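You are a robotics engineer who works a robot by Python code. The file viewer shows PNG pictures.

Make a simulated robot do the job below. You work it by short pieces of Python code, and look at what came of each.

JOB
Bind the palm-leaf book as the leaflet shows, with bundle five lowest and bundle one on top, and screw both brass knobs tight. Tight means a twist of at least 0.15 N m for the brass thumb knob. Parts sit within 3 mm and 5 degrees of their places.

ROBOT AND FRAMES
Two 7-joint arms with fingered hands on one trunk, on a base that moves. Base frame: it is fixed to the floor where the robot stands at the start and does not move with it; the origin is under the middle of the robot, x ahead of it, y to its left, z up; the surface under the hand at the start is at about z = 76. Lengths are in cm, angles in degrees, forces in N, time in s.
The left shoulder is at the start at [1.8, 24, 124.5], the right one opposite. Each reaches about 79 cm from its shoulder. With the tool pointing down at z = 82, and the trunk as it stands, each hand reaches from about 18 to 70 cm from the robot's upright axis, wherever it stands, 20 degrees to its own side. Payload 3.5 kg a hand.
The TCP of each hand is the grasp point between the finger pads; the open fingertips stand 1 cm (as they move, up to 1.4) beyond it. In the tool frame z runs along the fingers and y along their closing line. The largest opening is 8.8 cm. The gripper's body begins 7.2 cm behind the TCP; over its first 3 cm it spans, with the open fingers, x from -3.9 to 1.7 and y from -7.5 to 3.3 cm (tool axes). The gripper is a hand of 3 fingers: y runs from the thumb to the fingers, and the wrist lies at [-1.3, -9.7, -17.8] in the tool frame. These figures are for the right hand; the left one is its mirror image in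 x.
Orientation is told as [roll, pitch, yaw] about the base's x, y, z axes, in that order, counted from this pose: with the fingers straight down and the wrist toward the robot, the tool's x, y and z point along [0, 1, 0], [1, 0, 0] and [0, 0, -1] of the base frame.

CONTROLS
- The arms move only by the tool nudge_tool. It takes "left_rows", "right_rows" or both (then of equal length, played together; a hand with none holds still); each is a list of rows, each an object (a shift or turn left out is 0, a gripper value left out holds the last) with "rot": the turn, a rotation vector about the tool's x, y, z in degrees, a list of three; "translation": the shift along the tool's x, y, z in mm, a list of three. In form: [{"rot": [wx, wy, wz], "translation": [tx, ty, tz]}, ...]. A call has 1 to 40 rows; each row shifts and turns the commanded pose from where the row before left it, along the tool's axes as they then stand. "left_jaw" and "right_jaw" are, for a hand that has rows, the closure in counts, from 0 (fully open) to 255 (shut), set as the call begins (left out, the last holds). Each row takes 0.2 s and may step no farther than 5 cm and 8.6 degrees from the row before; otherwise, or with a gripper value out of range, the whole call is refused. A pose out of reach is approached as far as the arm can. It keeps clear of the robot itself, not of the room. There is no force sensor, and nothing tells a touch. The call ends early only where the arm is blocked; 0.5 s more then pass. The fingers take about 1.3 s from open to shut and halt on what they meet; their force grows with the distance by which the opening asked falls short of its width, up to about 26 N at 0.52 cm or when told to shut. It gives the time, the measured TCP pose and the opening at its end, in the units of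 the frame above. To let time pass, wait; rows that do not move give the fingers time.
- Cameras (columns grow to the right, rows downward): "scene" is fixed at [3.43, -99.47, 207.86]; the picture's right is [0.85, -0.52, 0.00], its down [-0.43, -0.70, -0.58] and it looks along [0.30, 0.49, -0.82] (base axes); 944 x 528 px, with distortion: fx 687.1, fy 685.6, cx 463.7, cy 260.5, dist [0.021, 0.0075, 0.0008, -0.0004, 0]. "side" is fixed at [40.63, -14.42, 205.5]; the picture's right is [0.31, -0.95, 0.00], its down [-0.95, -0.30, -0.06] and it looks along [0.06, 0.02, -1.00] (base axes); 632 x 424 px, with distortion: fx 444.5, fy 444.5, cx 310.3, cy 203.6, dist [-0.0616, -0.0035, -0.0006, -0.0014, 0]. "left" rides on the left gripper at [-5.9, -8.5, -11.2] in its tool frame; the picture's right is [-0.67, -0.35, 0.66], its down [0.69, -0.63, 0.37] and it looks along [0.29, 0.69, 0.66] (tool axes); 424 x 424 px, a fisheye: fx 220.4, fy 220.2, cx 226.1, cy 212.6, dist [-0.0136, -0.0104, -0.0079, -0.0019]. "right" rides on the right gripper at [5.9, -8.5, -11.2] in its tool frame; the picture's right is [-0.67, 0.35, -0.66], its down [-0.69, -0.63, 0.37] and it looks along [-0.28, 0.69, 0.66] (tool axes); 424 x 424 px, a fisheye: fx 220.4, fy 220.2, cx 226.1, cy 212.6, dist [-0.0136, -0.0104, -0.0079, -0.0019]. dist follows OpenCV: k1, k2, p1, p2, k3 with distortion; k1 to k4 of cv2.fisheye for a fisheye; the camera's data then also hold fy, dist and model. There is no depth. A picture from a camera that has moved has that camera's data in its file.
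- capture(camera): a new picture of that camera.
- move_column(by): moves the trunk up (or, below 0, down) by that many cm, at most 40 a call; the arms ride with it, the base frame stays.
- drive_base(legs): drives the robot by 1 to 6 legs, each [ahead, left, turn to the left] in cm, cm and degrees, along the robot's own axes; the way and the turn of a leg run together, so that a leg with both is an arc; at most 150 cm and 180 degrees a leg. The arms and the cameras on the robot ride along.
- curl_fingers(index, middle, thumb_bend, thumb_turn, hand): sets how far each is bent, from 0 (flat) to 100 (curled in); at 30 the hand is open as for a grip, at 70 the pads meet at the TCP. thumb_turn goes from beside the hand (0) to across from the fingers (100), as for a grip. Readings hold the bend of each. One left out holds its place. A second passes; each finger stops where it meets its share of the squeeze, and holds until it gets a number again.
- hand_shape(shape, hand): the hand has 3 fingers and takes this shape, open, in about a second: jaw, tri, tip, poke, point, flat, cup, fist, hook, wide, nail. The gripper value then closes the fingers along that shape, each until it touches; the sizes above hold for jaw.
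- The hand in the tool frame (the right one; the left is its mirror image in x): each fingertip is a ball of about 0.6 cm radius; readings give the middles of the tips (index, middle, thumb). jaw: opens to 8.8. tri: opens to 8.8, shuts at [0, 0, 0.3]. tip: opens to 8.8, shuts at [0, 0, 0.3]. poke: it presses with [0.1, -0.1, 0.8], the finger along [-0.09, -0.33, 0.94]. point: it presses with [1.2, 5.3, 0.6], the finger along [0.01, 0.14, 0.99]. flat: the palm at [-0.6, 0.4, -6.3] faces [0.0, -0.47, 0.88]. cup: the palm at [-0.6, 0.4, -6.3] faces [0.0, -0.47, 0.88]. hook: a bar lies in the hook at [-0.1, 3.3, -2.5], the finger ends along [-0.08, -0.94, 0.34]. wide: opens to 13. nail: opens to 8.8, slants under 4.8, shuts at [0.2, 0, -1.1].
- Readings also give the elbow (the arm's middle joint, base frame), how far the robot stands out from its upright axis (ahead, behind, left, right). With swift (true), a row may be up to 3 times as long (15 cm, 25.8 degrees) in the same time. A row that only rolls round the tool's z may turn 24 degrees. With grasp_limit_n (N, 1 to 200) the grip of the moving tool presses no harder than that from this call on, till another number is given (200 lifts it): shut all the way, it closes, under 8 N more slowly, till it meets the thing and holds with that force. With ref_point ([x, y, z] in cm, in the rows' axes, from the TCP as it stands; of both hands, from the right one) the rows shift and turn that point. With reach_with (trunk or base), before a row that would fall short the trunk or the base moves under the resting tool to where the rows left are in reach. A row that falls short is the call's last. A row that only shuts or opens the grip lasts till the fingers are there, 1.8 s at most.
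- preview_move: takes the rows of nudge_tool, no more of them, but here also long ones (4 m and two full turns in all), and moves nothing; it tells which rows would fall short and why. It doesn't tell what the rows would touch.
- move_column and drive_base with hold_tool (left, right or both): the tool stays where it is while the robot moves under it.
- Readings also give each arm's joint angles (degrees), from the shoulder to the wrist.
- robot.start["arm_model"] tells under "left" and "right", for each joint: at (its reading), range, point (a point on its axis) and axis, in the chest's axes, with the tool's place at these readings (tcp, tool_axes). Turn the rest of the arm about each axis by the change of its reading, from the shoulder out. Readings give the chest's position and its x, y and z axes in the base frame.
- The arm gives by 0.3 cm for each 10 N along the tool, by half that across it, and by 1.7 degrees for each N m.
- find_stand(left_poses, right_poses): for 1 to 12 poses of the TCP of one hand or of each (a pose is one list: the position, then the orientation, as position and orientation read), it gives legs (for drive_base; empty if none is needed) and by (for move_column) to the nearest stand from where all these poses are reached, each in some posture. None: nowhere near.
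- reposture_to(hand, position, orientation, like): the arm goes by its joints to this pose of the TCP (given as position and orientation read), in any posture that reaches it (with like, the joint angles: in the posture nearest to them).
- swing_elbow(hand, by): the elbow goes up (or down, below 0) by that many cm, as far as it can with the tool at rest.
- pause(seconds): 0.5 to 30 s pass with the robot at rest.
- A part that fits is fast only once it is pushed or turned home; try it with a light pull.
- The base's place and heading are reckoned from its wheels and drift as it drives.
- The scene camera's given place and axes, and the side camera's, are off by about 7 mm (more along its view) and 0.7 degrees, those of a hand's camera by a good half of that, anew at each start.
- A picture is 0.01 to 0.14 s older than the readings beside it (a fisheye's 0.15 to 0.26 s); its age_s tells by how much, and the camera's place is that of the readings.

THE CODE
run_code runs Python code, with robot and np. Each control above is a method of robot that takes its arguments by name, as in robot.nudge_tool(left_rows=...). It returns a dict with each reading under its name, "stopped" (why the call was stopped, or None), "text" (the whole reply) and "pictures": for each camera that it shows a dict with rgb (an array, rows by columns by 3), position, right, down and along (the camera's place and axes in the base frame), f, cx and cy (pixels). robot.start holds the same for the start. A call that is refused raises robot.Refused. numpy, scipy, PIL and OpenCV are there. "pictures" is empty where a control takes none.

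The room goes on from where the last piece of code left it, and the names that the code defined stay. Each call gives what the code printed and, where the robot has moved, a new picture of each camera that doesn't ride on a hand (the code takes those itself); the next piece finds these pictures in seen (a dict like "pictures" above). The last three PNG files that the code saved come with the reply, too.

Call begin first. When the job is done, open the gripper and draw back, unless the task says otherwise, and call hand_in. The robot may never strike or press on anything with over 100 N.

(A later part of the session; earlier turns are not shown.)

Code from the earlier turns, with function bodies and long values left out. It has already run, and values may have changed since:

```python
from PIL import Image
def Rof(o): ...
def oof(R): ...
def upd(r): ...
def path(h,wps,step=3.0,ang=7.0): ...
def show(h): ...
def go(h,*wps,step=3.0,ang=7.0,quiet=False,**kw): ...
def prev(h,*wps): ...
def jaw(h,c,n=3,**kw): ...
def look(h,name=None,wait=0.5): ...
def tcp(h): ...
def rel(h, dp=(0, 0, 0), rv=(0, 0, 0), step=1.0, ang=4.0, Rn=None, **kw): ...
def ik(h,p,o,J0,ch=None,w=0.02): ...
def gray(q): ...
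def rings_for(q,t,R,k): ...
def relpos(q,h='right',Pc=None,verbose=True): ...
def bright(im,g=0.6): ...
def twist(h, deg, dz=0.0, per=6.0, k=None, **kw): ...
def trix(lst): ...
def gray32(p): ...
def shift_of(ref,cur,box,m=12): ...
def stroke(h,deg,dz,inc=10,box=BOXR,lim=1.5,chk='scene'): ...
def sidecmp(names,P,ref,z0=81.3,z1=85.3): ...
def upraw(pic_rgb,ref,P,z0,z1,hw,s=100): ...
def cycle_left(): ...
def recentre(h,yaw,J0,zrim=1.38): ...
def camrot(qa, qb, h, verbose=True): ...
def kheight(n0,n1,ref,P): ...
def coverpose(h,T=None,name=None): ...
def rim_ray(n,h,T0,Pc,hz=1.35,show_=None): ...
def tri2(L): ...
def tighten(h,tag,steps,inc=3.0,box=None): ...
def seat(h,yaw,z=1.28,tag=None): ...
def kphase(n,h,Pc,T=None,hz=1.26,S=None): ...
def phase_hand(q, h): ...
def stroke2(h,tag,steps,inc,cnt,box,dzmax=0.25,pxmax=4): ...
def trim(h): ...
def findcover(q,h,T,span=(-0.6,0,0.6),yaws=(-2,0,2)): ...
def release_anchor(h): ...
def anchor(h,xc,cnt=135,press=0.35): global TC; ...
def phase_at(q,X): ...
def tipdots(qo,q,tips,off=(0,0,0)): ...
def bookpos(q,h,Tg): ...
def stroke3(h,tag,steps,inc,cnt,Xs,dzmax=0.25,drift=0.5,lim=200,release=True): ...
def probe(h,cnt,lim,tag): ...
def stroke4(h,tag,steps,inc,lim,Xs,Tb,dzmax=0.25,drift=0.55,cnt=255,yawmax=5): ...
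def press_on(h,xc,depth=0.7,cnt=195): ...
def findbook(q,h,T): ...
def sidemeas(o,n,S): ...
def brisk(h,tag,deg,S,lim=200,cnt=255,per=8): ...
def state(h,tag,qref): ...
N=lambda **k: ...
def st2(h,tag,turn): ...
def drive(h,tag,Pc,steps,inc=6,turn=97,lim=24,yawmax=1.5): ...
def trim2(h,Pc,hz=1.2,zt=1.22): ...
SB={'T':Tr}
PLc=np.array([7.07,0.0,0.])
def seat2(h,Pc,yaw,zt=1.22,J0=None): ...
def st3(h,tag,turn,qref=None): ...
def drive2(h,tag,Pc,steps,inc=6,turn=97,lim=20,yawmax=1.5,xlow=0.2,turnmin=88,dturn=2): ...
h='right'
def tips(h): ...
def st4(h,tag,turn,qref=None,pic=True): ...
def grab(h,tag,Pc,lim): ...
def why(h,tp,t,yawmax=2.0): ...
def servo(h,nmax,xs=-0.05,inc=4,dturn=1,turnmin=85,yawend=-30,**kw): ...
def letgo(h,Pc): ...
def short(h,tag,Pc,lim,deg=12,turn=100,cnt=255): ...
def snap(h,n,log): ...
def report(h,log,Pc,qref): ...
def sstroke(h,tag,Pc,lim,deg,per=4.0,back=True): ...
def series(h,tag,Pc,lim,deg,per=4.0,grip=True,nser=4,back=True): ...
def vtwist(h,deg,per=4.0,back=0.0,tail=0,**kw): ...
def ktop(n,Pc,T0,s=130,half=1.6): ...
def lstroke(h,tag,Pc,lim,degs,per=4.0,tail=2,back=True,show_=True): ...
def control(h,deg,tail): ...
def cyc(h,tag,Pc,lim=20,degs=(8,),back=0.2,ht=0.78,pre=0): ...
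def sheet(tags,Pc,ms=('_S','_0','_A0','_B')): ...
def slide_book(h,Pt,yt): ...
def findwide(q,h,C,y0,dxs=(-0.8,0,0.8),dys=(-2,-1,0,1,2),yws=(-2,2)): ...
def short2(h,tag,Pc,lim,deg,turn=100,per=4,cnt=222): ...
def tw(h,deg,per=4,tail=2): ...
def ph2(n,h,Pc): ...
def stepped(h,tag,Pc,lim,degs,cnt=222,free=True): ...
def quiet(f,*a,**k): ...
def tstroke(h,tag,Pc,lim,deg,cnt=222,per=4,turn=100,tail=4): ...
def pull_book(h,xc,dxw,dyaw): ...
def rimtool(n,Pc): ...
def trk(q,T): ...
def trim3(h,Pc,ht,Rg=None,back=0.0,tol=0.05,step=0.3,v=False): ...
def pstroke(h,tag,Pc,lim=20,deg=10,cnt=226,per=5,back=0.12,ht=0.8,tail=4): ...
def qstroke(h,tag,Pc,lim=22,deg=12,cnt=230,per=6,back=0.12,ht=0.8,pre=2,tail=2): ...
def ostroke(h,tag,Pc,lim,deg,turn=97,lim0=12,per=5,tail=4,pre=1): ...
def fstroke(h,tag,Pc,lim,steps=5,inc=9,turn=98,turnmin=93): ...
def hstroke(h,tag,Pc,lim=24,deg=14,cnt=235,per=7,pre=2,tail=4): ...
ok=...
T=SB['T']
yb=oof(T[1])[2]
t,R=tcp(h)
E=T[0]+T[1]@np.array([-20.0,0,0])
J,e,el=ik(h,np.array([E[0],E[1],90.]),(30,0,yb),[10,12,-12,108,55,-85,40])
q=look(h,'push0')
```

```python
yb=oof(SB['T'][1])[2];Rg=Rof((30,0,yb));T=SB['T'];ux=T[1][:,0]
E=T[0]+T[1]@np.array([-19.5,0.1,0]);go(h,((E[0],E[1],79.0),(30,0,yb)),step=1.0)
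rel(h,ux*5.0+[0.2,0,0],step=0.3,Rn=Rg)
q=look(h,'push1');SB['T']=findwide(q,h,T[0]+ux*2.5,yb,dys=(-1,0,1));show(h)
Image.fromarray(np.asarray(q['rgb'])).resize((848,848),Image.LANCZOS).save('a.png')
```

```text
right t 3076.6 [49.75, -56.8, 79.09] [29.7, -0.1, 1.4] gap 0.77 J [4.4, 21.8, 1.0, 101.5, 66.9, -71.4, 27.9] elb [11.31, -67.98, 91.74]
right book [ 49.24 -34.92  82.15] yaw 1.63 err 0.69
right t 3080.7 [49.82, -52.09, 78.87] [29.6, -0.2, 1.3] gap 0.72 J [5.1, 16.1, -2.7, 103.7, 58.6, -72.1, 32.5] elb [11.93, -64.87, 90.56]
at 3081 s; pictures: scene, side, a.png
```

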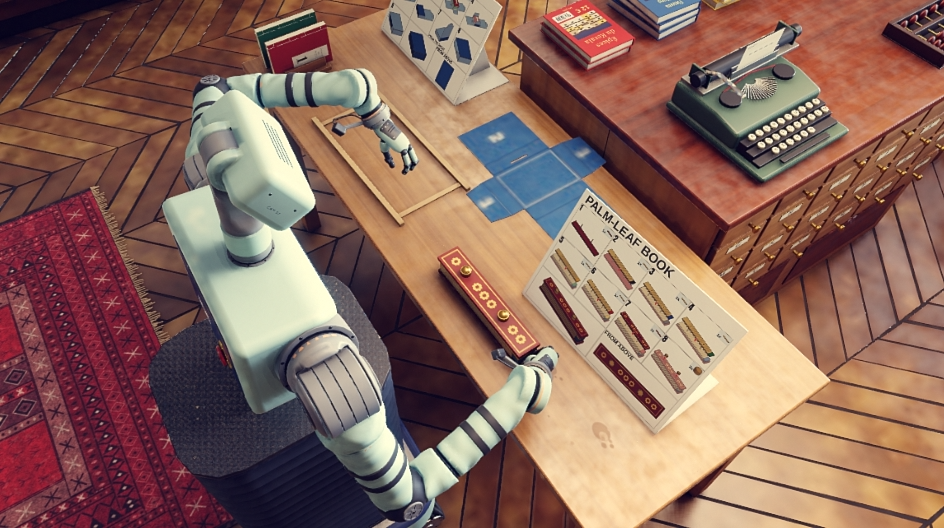

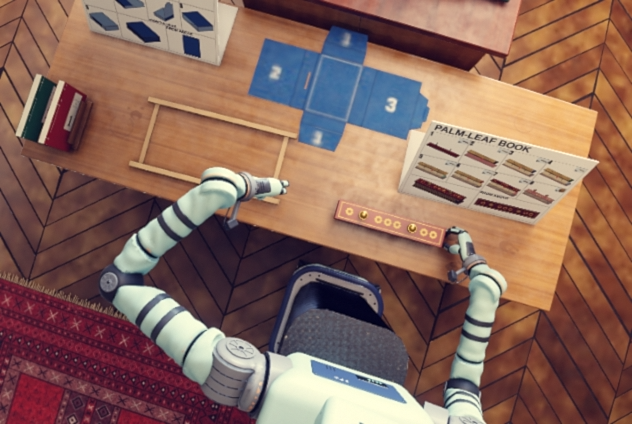

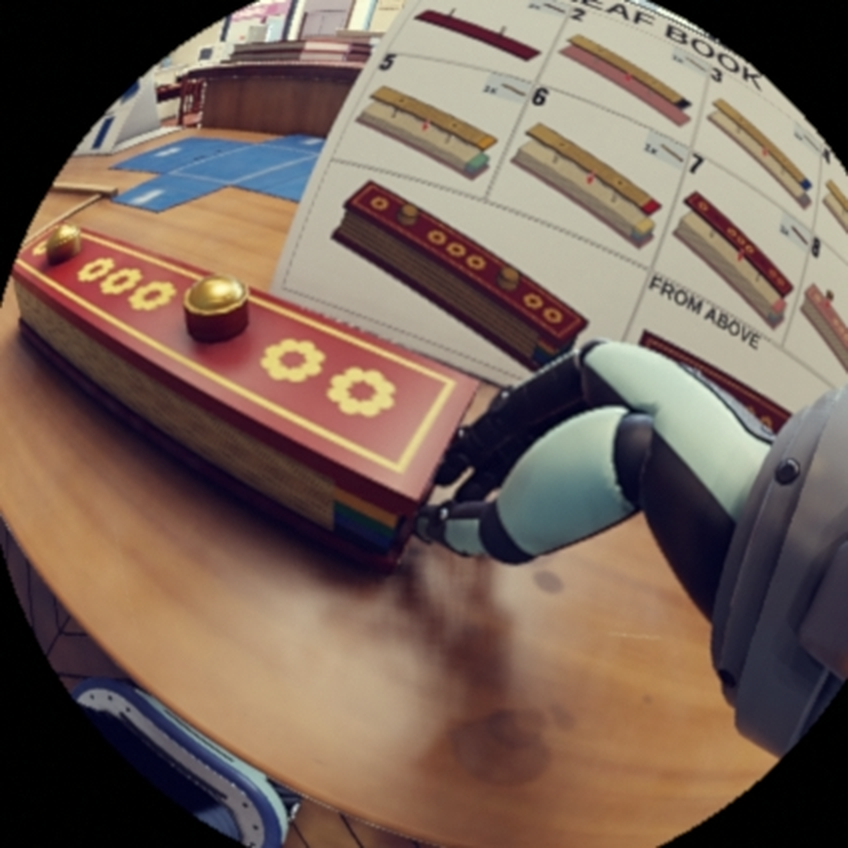

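```python
T=SB['T'];ux=T[1][:,0]
rel(h,ux*2.8+[0.15,0,0],step=0.3,Rn=Rg)
rel(h,-ux*3.0,step=0.6,Rn=Rg)
q=look(h,'fin0');SB['T']=findwide(q,h,T[0]+ux*2.7,oof(T[1])[2],dys=(-0.7,0.7))
t,R=tcp(h);rel(h,(0,0,9.0),step=1.2,Rn=Rg)
T=SB['T'];P=T[0]+T[1]@np.array([-8.0,-5.0,0])
print(prev(h,((P[0]-1,P[1],88),(0,-35,5)))['text'][:10])
Image.fromarray(bright(np.asarray(Image.fromarray(np.asarray(q['rgb'])[90:330,0:280]).resize((1120,960),Image.LANCZOS)),0.7)).save('a.png')
```

```text
right book [ 49.14 -32.3   82.17] yaw 2.41 err 0.55
every row is in reach
right fingertips at the last pose, as now bent (base frame): [[44.3, -40.1, 88.4], [44.4, -41.5, 88.3], [42.6, -40.7, 87.2]]
every row
at 3087 s; pictures: scene, side, a.png
```

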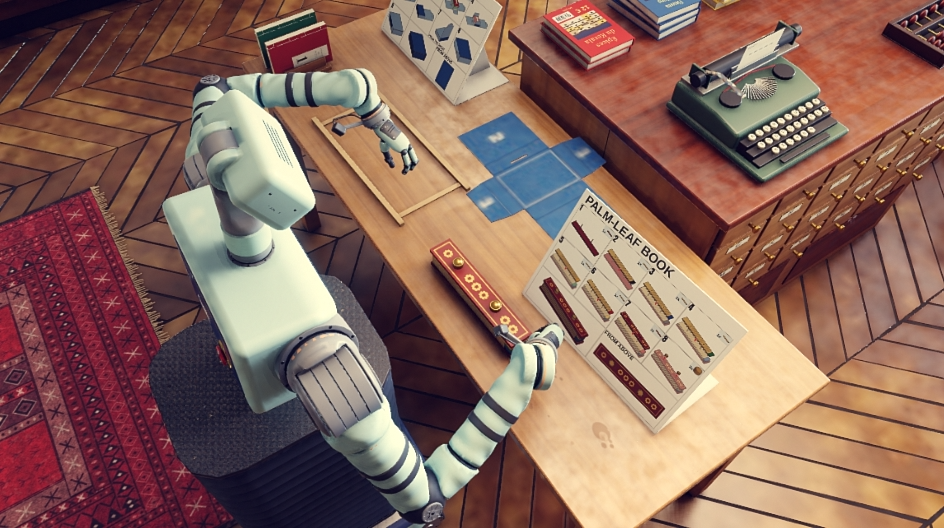

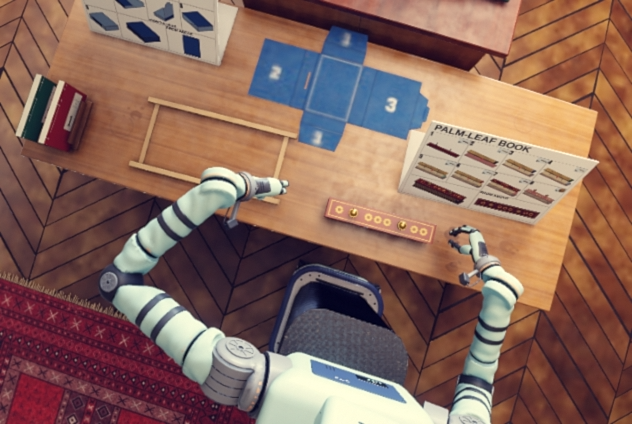

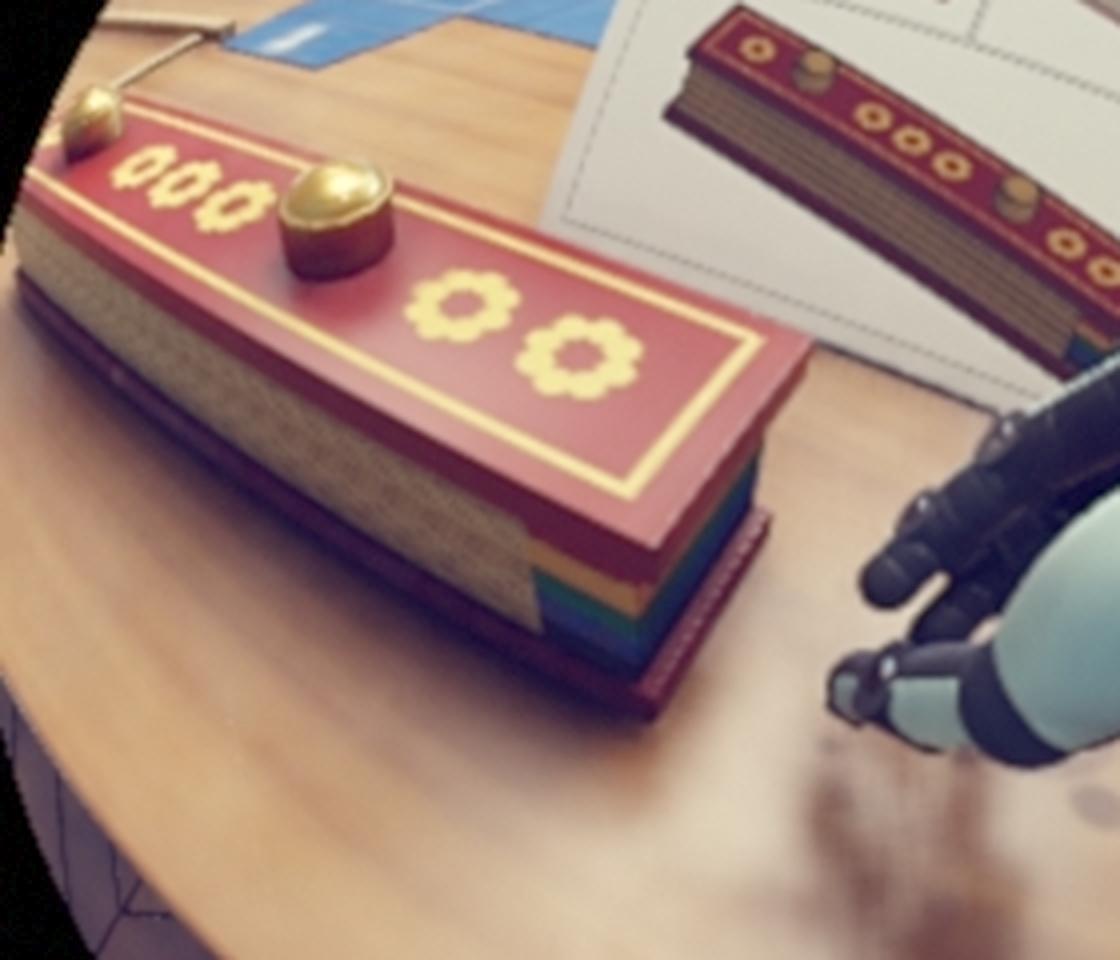

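```python
t,R=tcp(h);go(h,((t[0]-2,t[1],97),(10,0,10)),((42,-56,100),(0,0,20)),step=2.0,ang=5)
jaw(h,0,n=7,grasp_limit_n=200)
Jl,e,el=ik('left',np.array([47,-12,90.]),(-30,0,0),[20,15,-20,105,55,-85,40]);print(Jl,e,el)
r=robot.preview_move(left_rows=path('left',(((47,-12,91),(-15,0,-30)),((47,-13,85),(-30,0,-10))),10,20));print(r['text'][:200])
if 'every row is in reach' in r['text']:
    go('left',((47,-12,91),(-15,0,-30)),((47,-12.5,85),(-30,0,-10)),step=1.5,ang=5)
ql=look('left','finL')
Image.fromarray(bright(np.asarray(Image.fromarray(np.asarray(ql['rgb'])).resize((1272,1272),Image.LANCZOS)),0.75)).save('a.png')
```

```text
right t 3089.4 [41.91, -56.14, 99.84] [0.0, 0.2, 19.8] gap 0.82 J [19.1, 44.6, -1.6, 142.9, 93.2, -125.2, 70.5] elb [18.79, -77.25, 99.4]
jaw 0 gap 8.15 [[0.5, 4.83, 0.28], [-0.99, 5.01, 0.27], [0.1, -4.98, 0.12]] [31.0, 30.0, 34.0, 97.0]
[  4.  26.   2. 125.  69. -90.  56.] 0.0 [12.  4. 92.]
every row is in reach
left fingertips at the last pose, as now bent (base frame): [[48.6, -13.8, 84.9], [48.8, -12.5, 84.3], [45.3, -12.7, 84.8]]
left t 3098.8 [47.13, -12.46, 84.98] [-30.4, 0.2, -10.2] gap 1.92 J [9.9, 54.8, -23.8, 115.3, 71.2, -52.2, 49.0] elb [15.42, 14.62, 101.46]
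at 3100 s; pictures: scene, side, a.png
```

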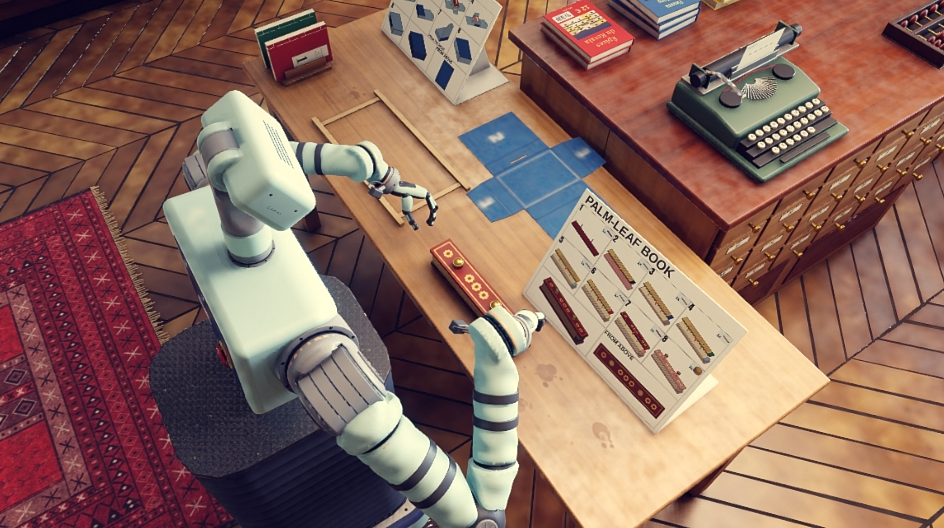

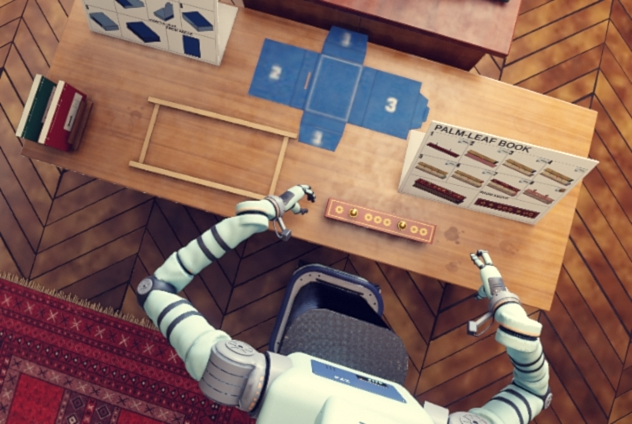

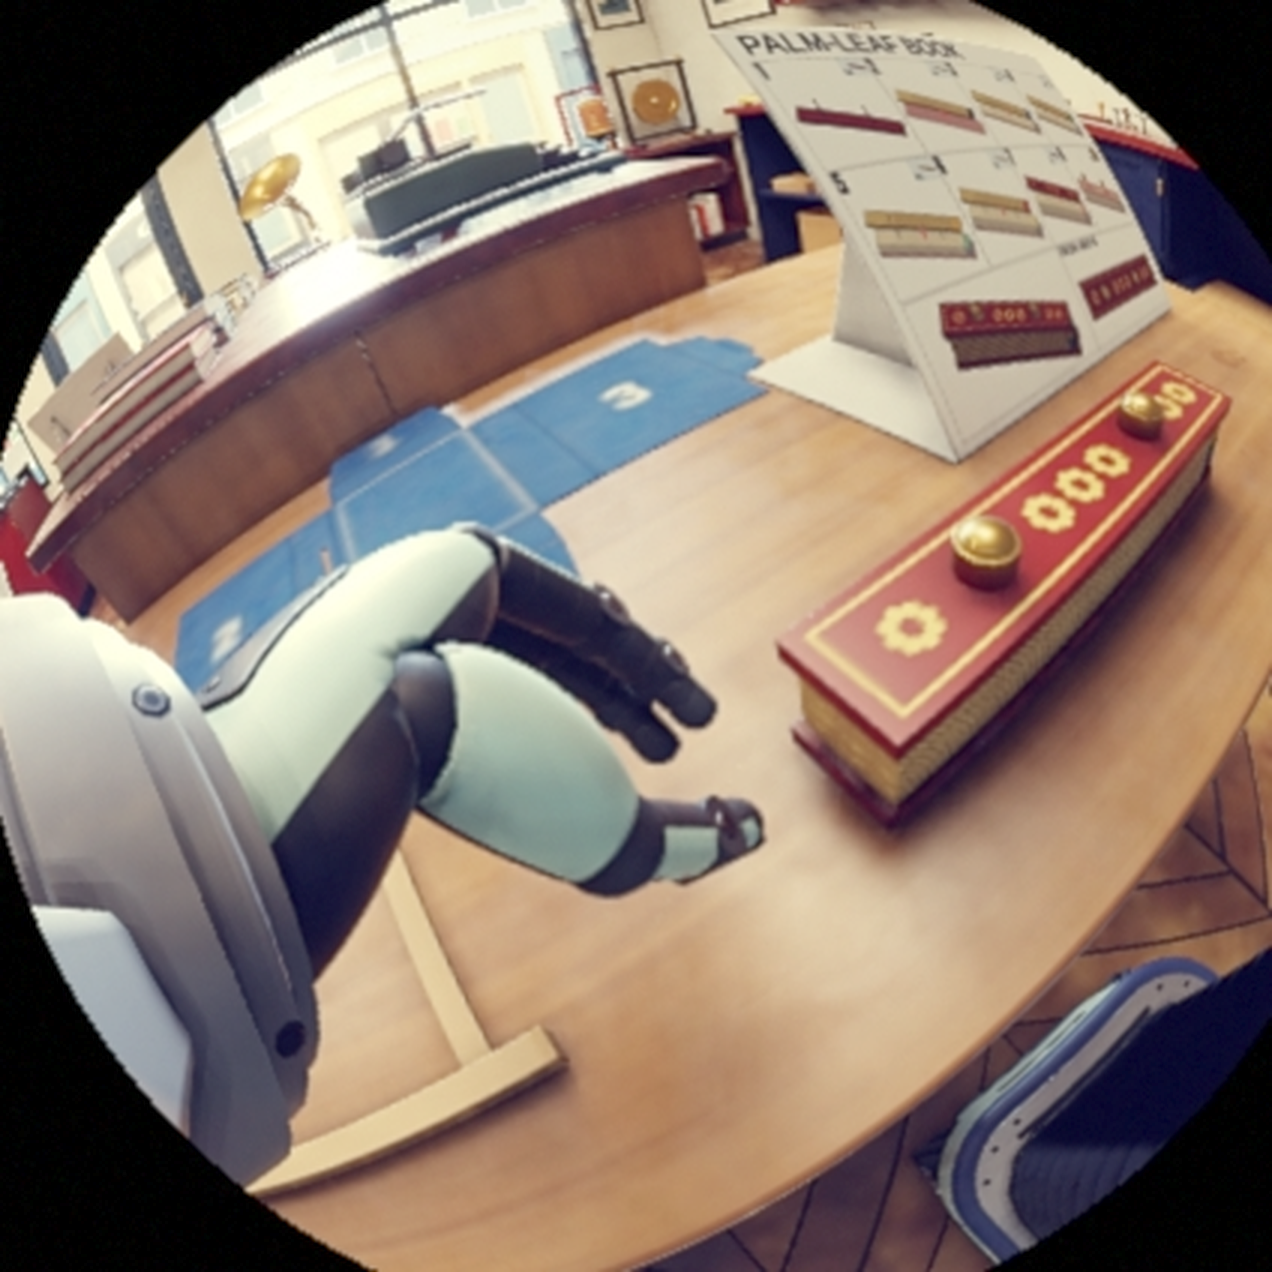

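```python
go('left',((46,-9,94),(-10,0,-20)),((44,-3,100),(0,0,-30)),step=2.0,ang=5)
jaw('left',0,n=7);upd(robot.pause(seconds=2))
A=[];
for c in ('scene','side'):
    a=np.asarray(robot.start['pictures'][c]['rgb']);b=np.asarray(robot.capture(camera=c)['pictures'][c]['rgb'])
    Image.fromarray(np.hstack([a,b])).save('a.png' if c=='scene' else 'b.png')
show('left');show('right')
```

```text
left t 3103.9 [43.91, -2.79, 100.05] [0.1, -0.1, -30.0] gap 1.92 J [6.1, 89.3, -3.9, 132.4, 92.2, -61.7, 35.9] elb [13.47, 21.36, 119.3]
jaw 0 gap 8.61 [[-0.53, 4.84, 0.22], [1.01, 4.98, 0.4], [-0.01, -4.97, 0.08]] [31.0, 30.0, 30.0, 97.0]
left t 3108.4 [43.92, -2.79, 100.01] [0.1, 0.0, -29.9] gap 8.61 J [6.3, 89.3, -4.1, 132.5, 92.2, -61.8, 36.1] elb [13.47, 21.36, 119.3]
right t 3108.4 [41.95, -56.12, 99.82] [0.1, 0.3, 19.8] gap 8.15 J [19.1, 44.5, -1.7, 142.7, 93.1, -125.2, 70.4] elb [18.8, -77.54, 99.52]
at 3109 s; pictures: scene, side, a.png, b.png
```

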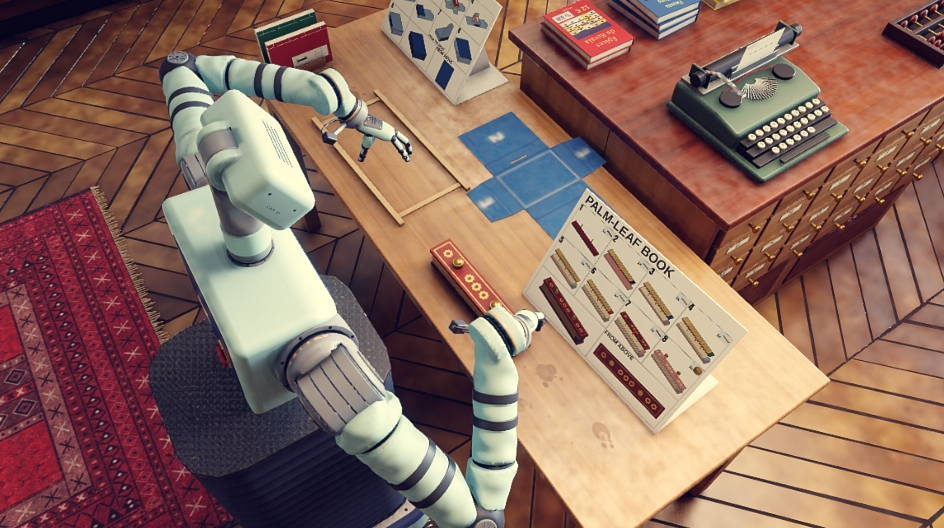

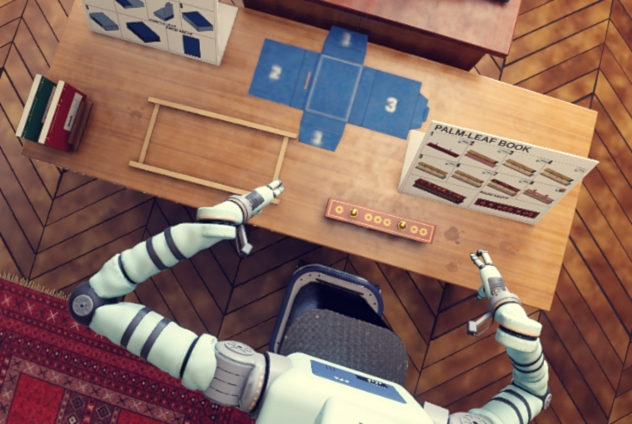

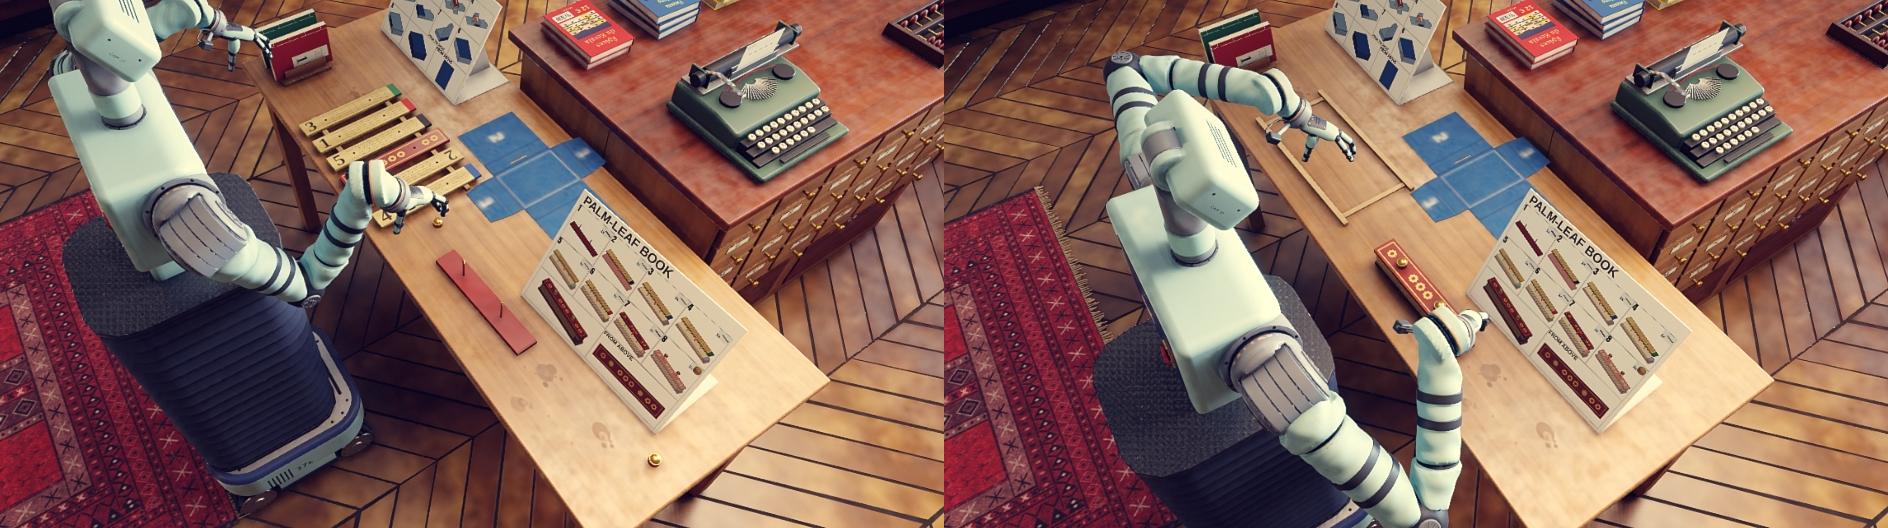

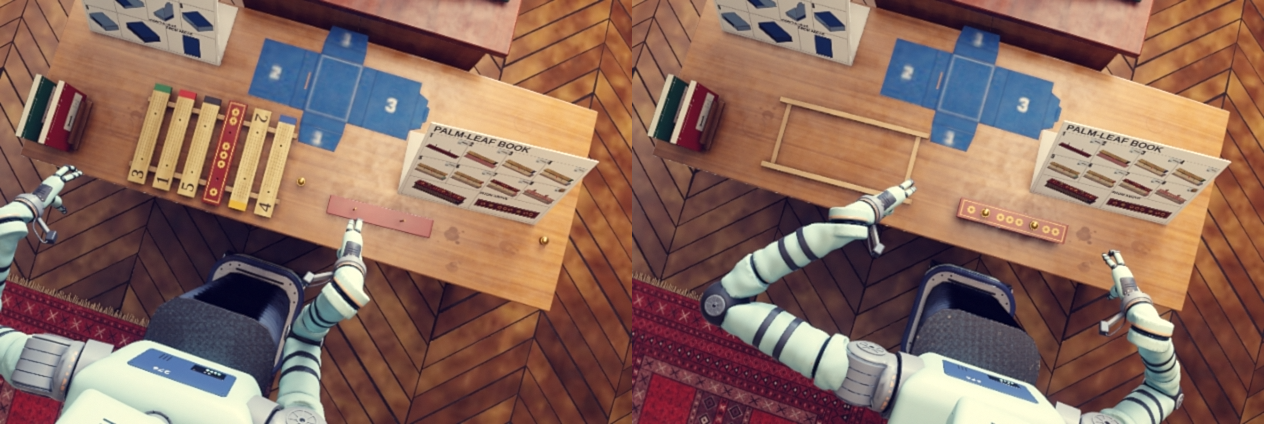

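Request:
hand_in()

```text
Handed in.
```

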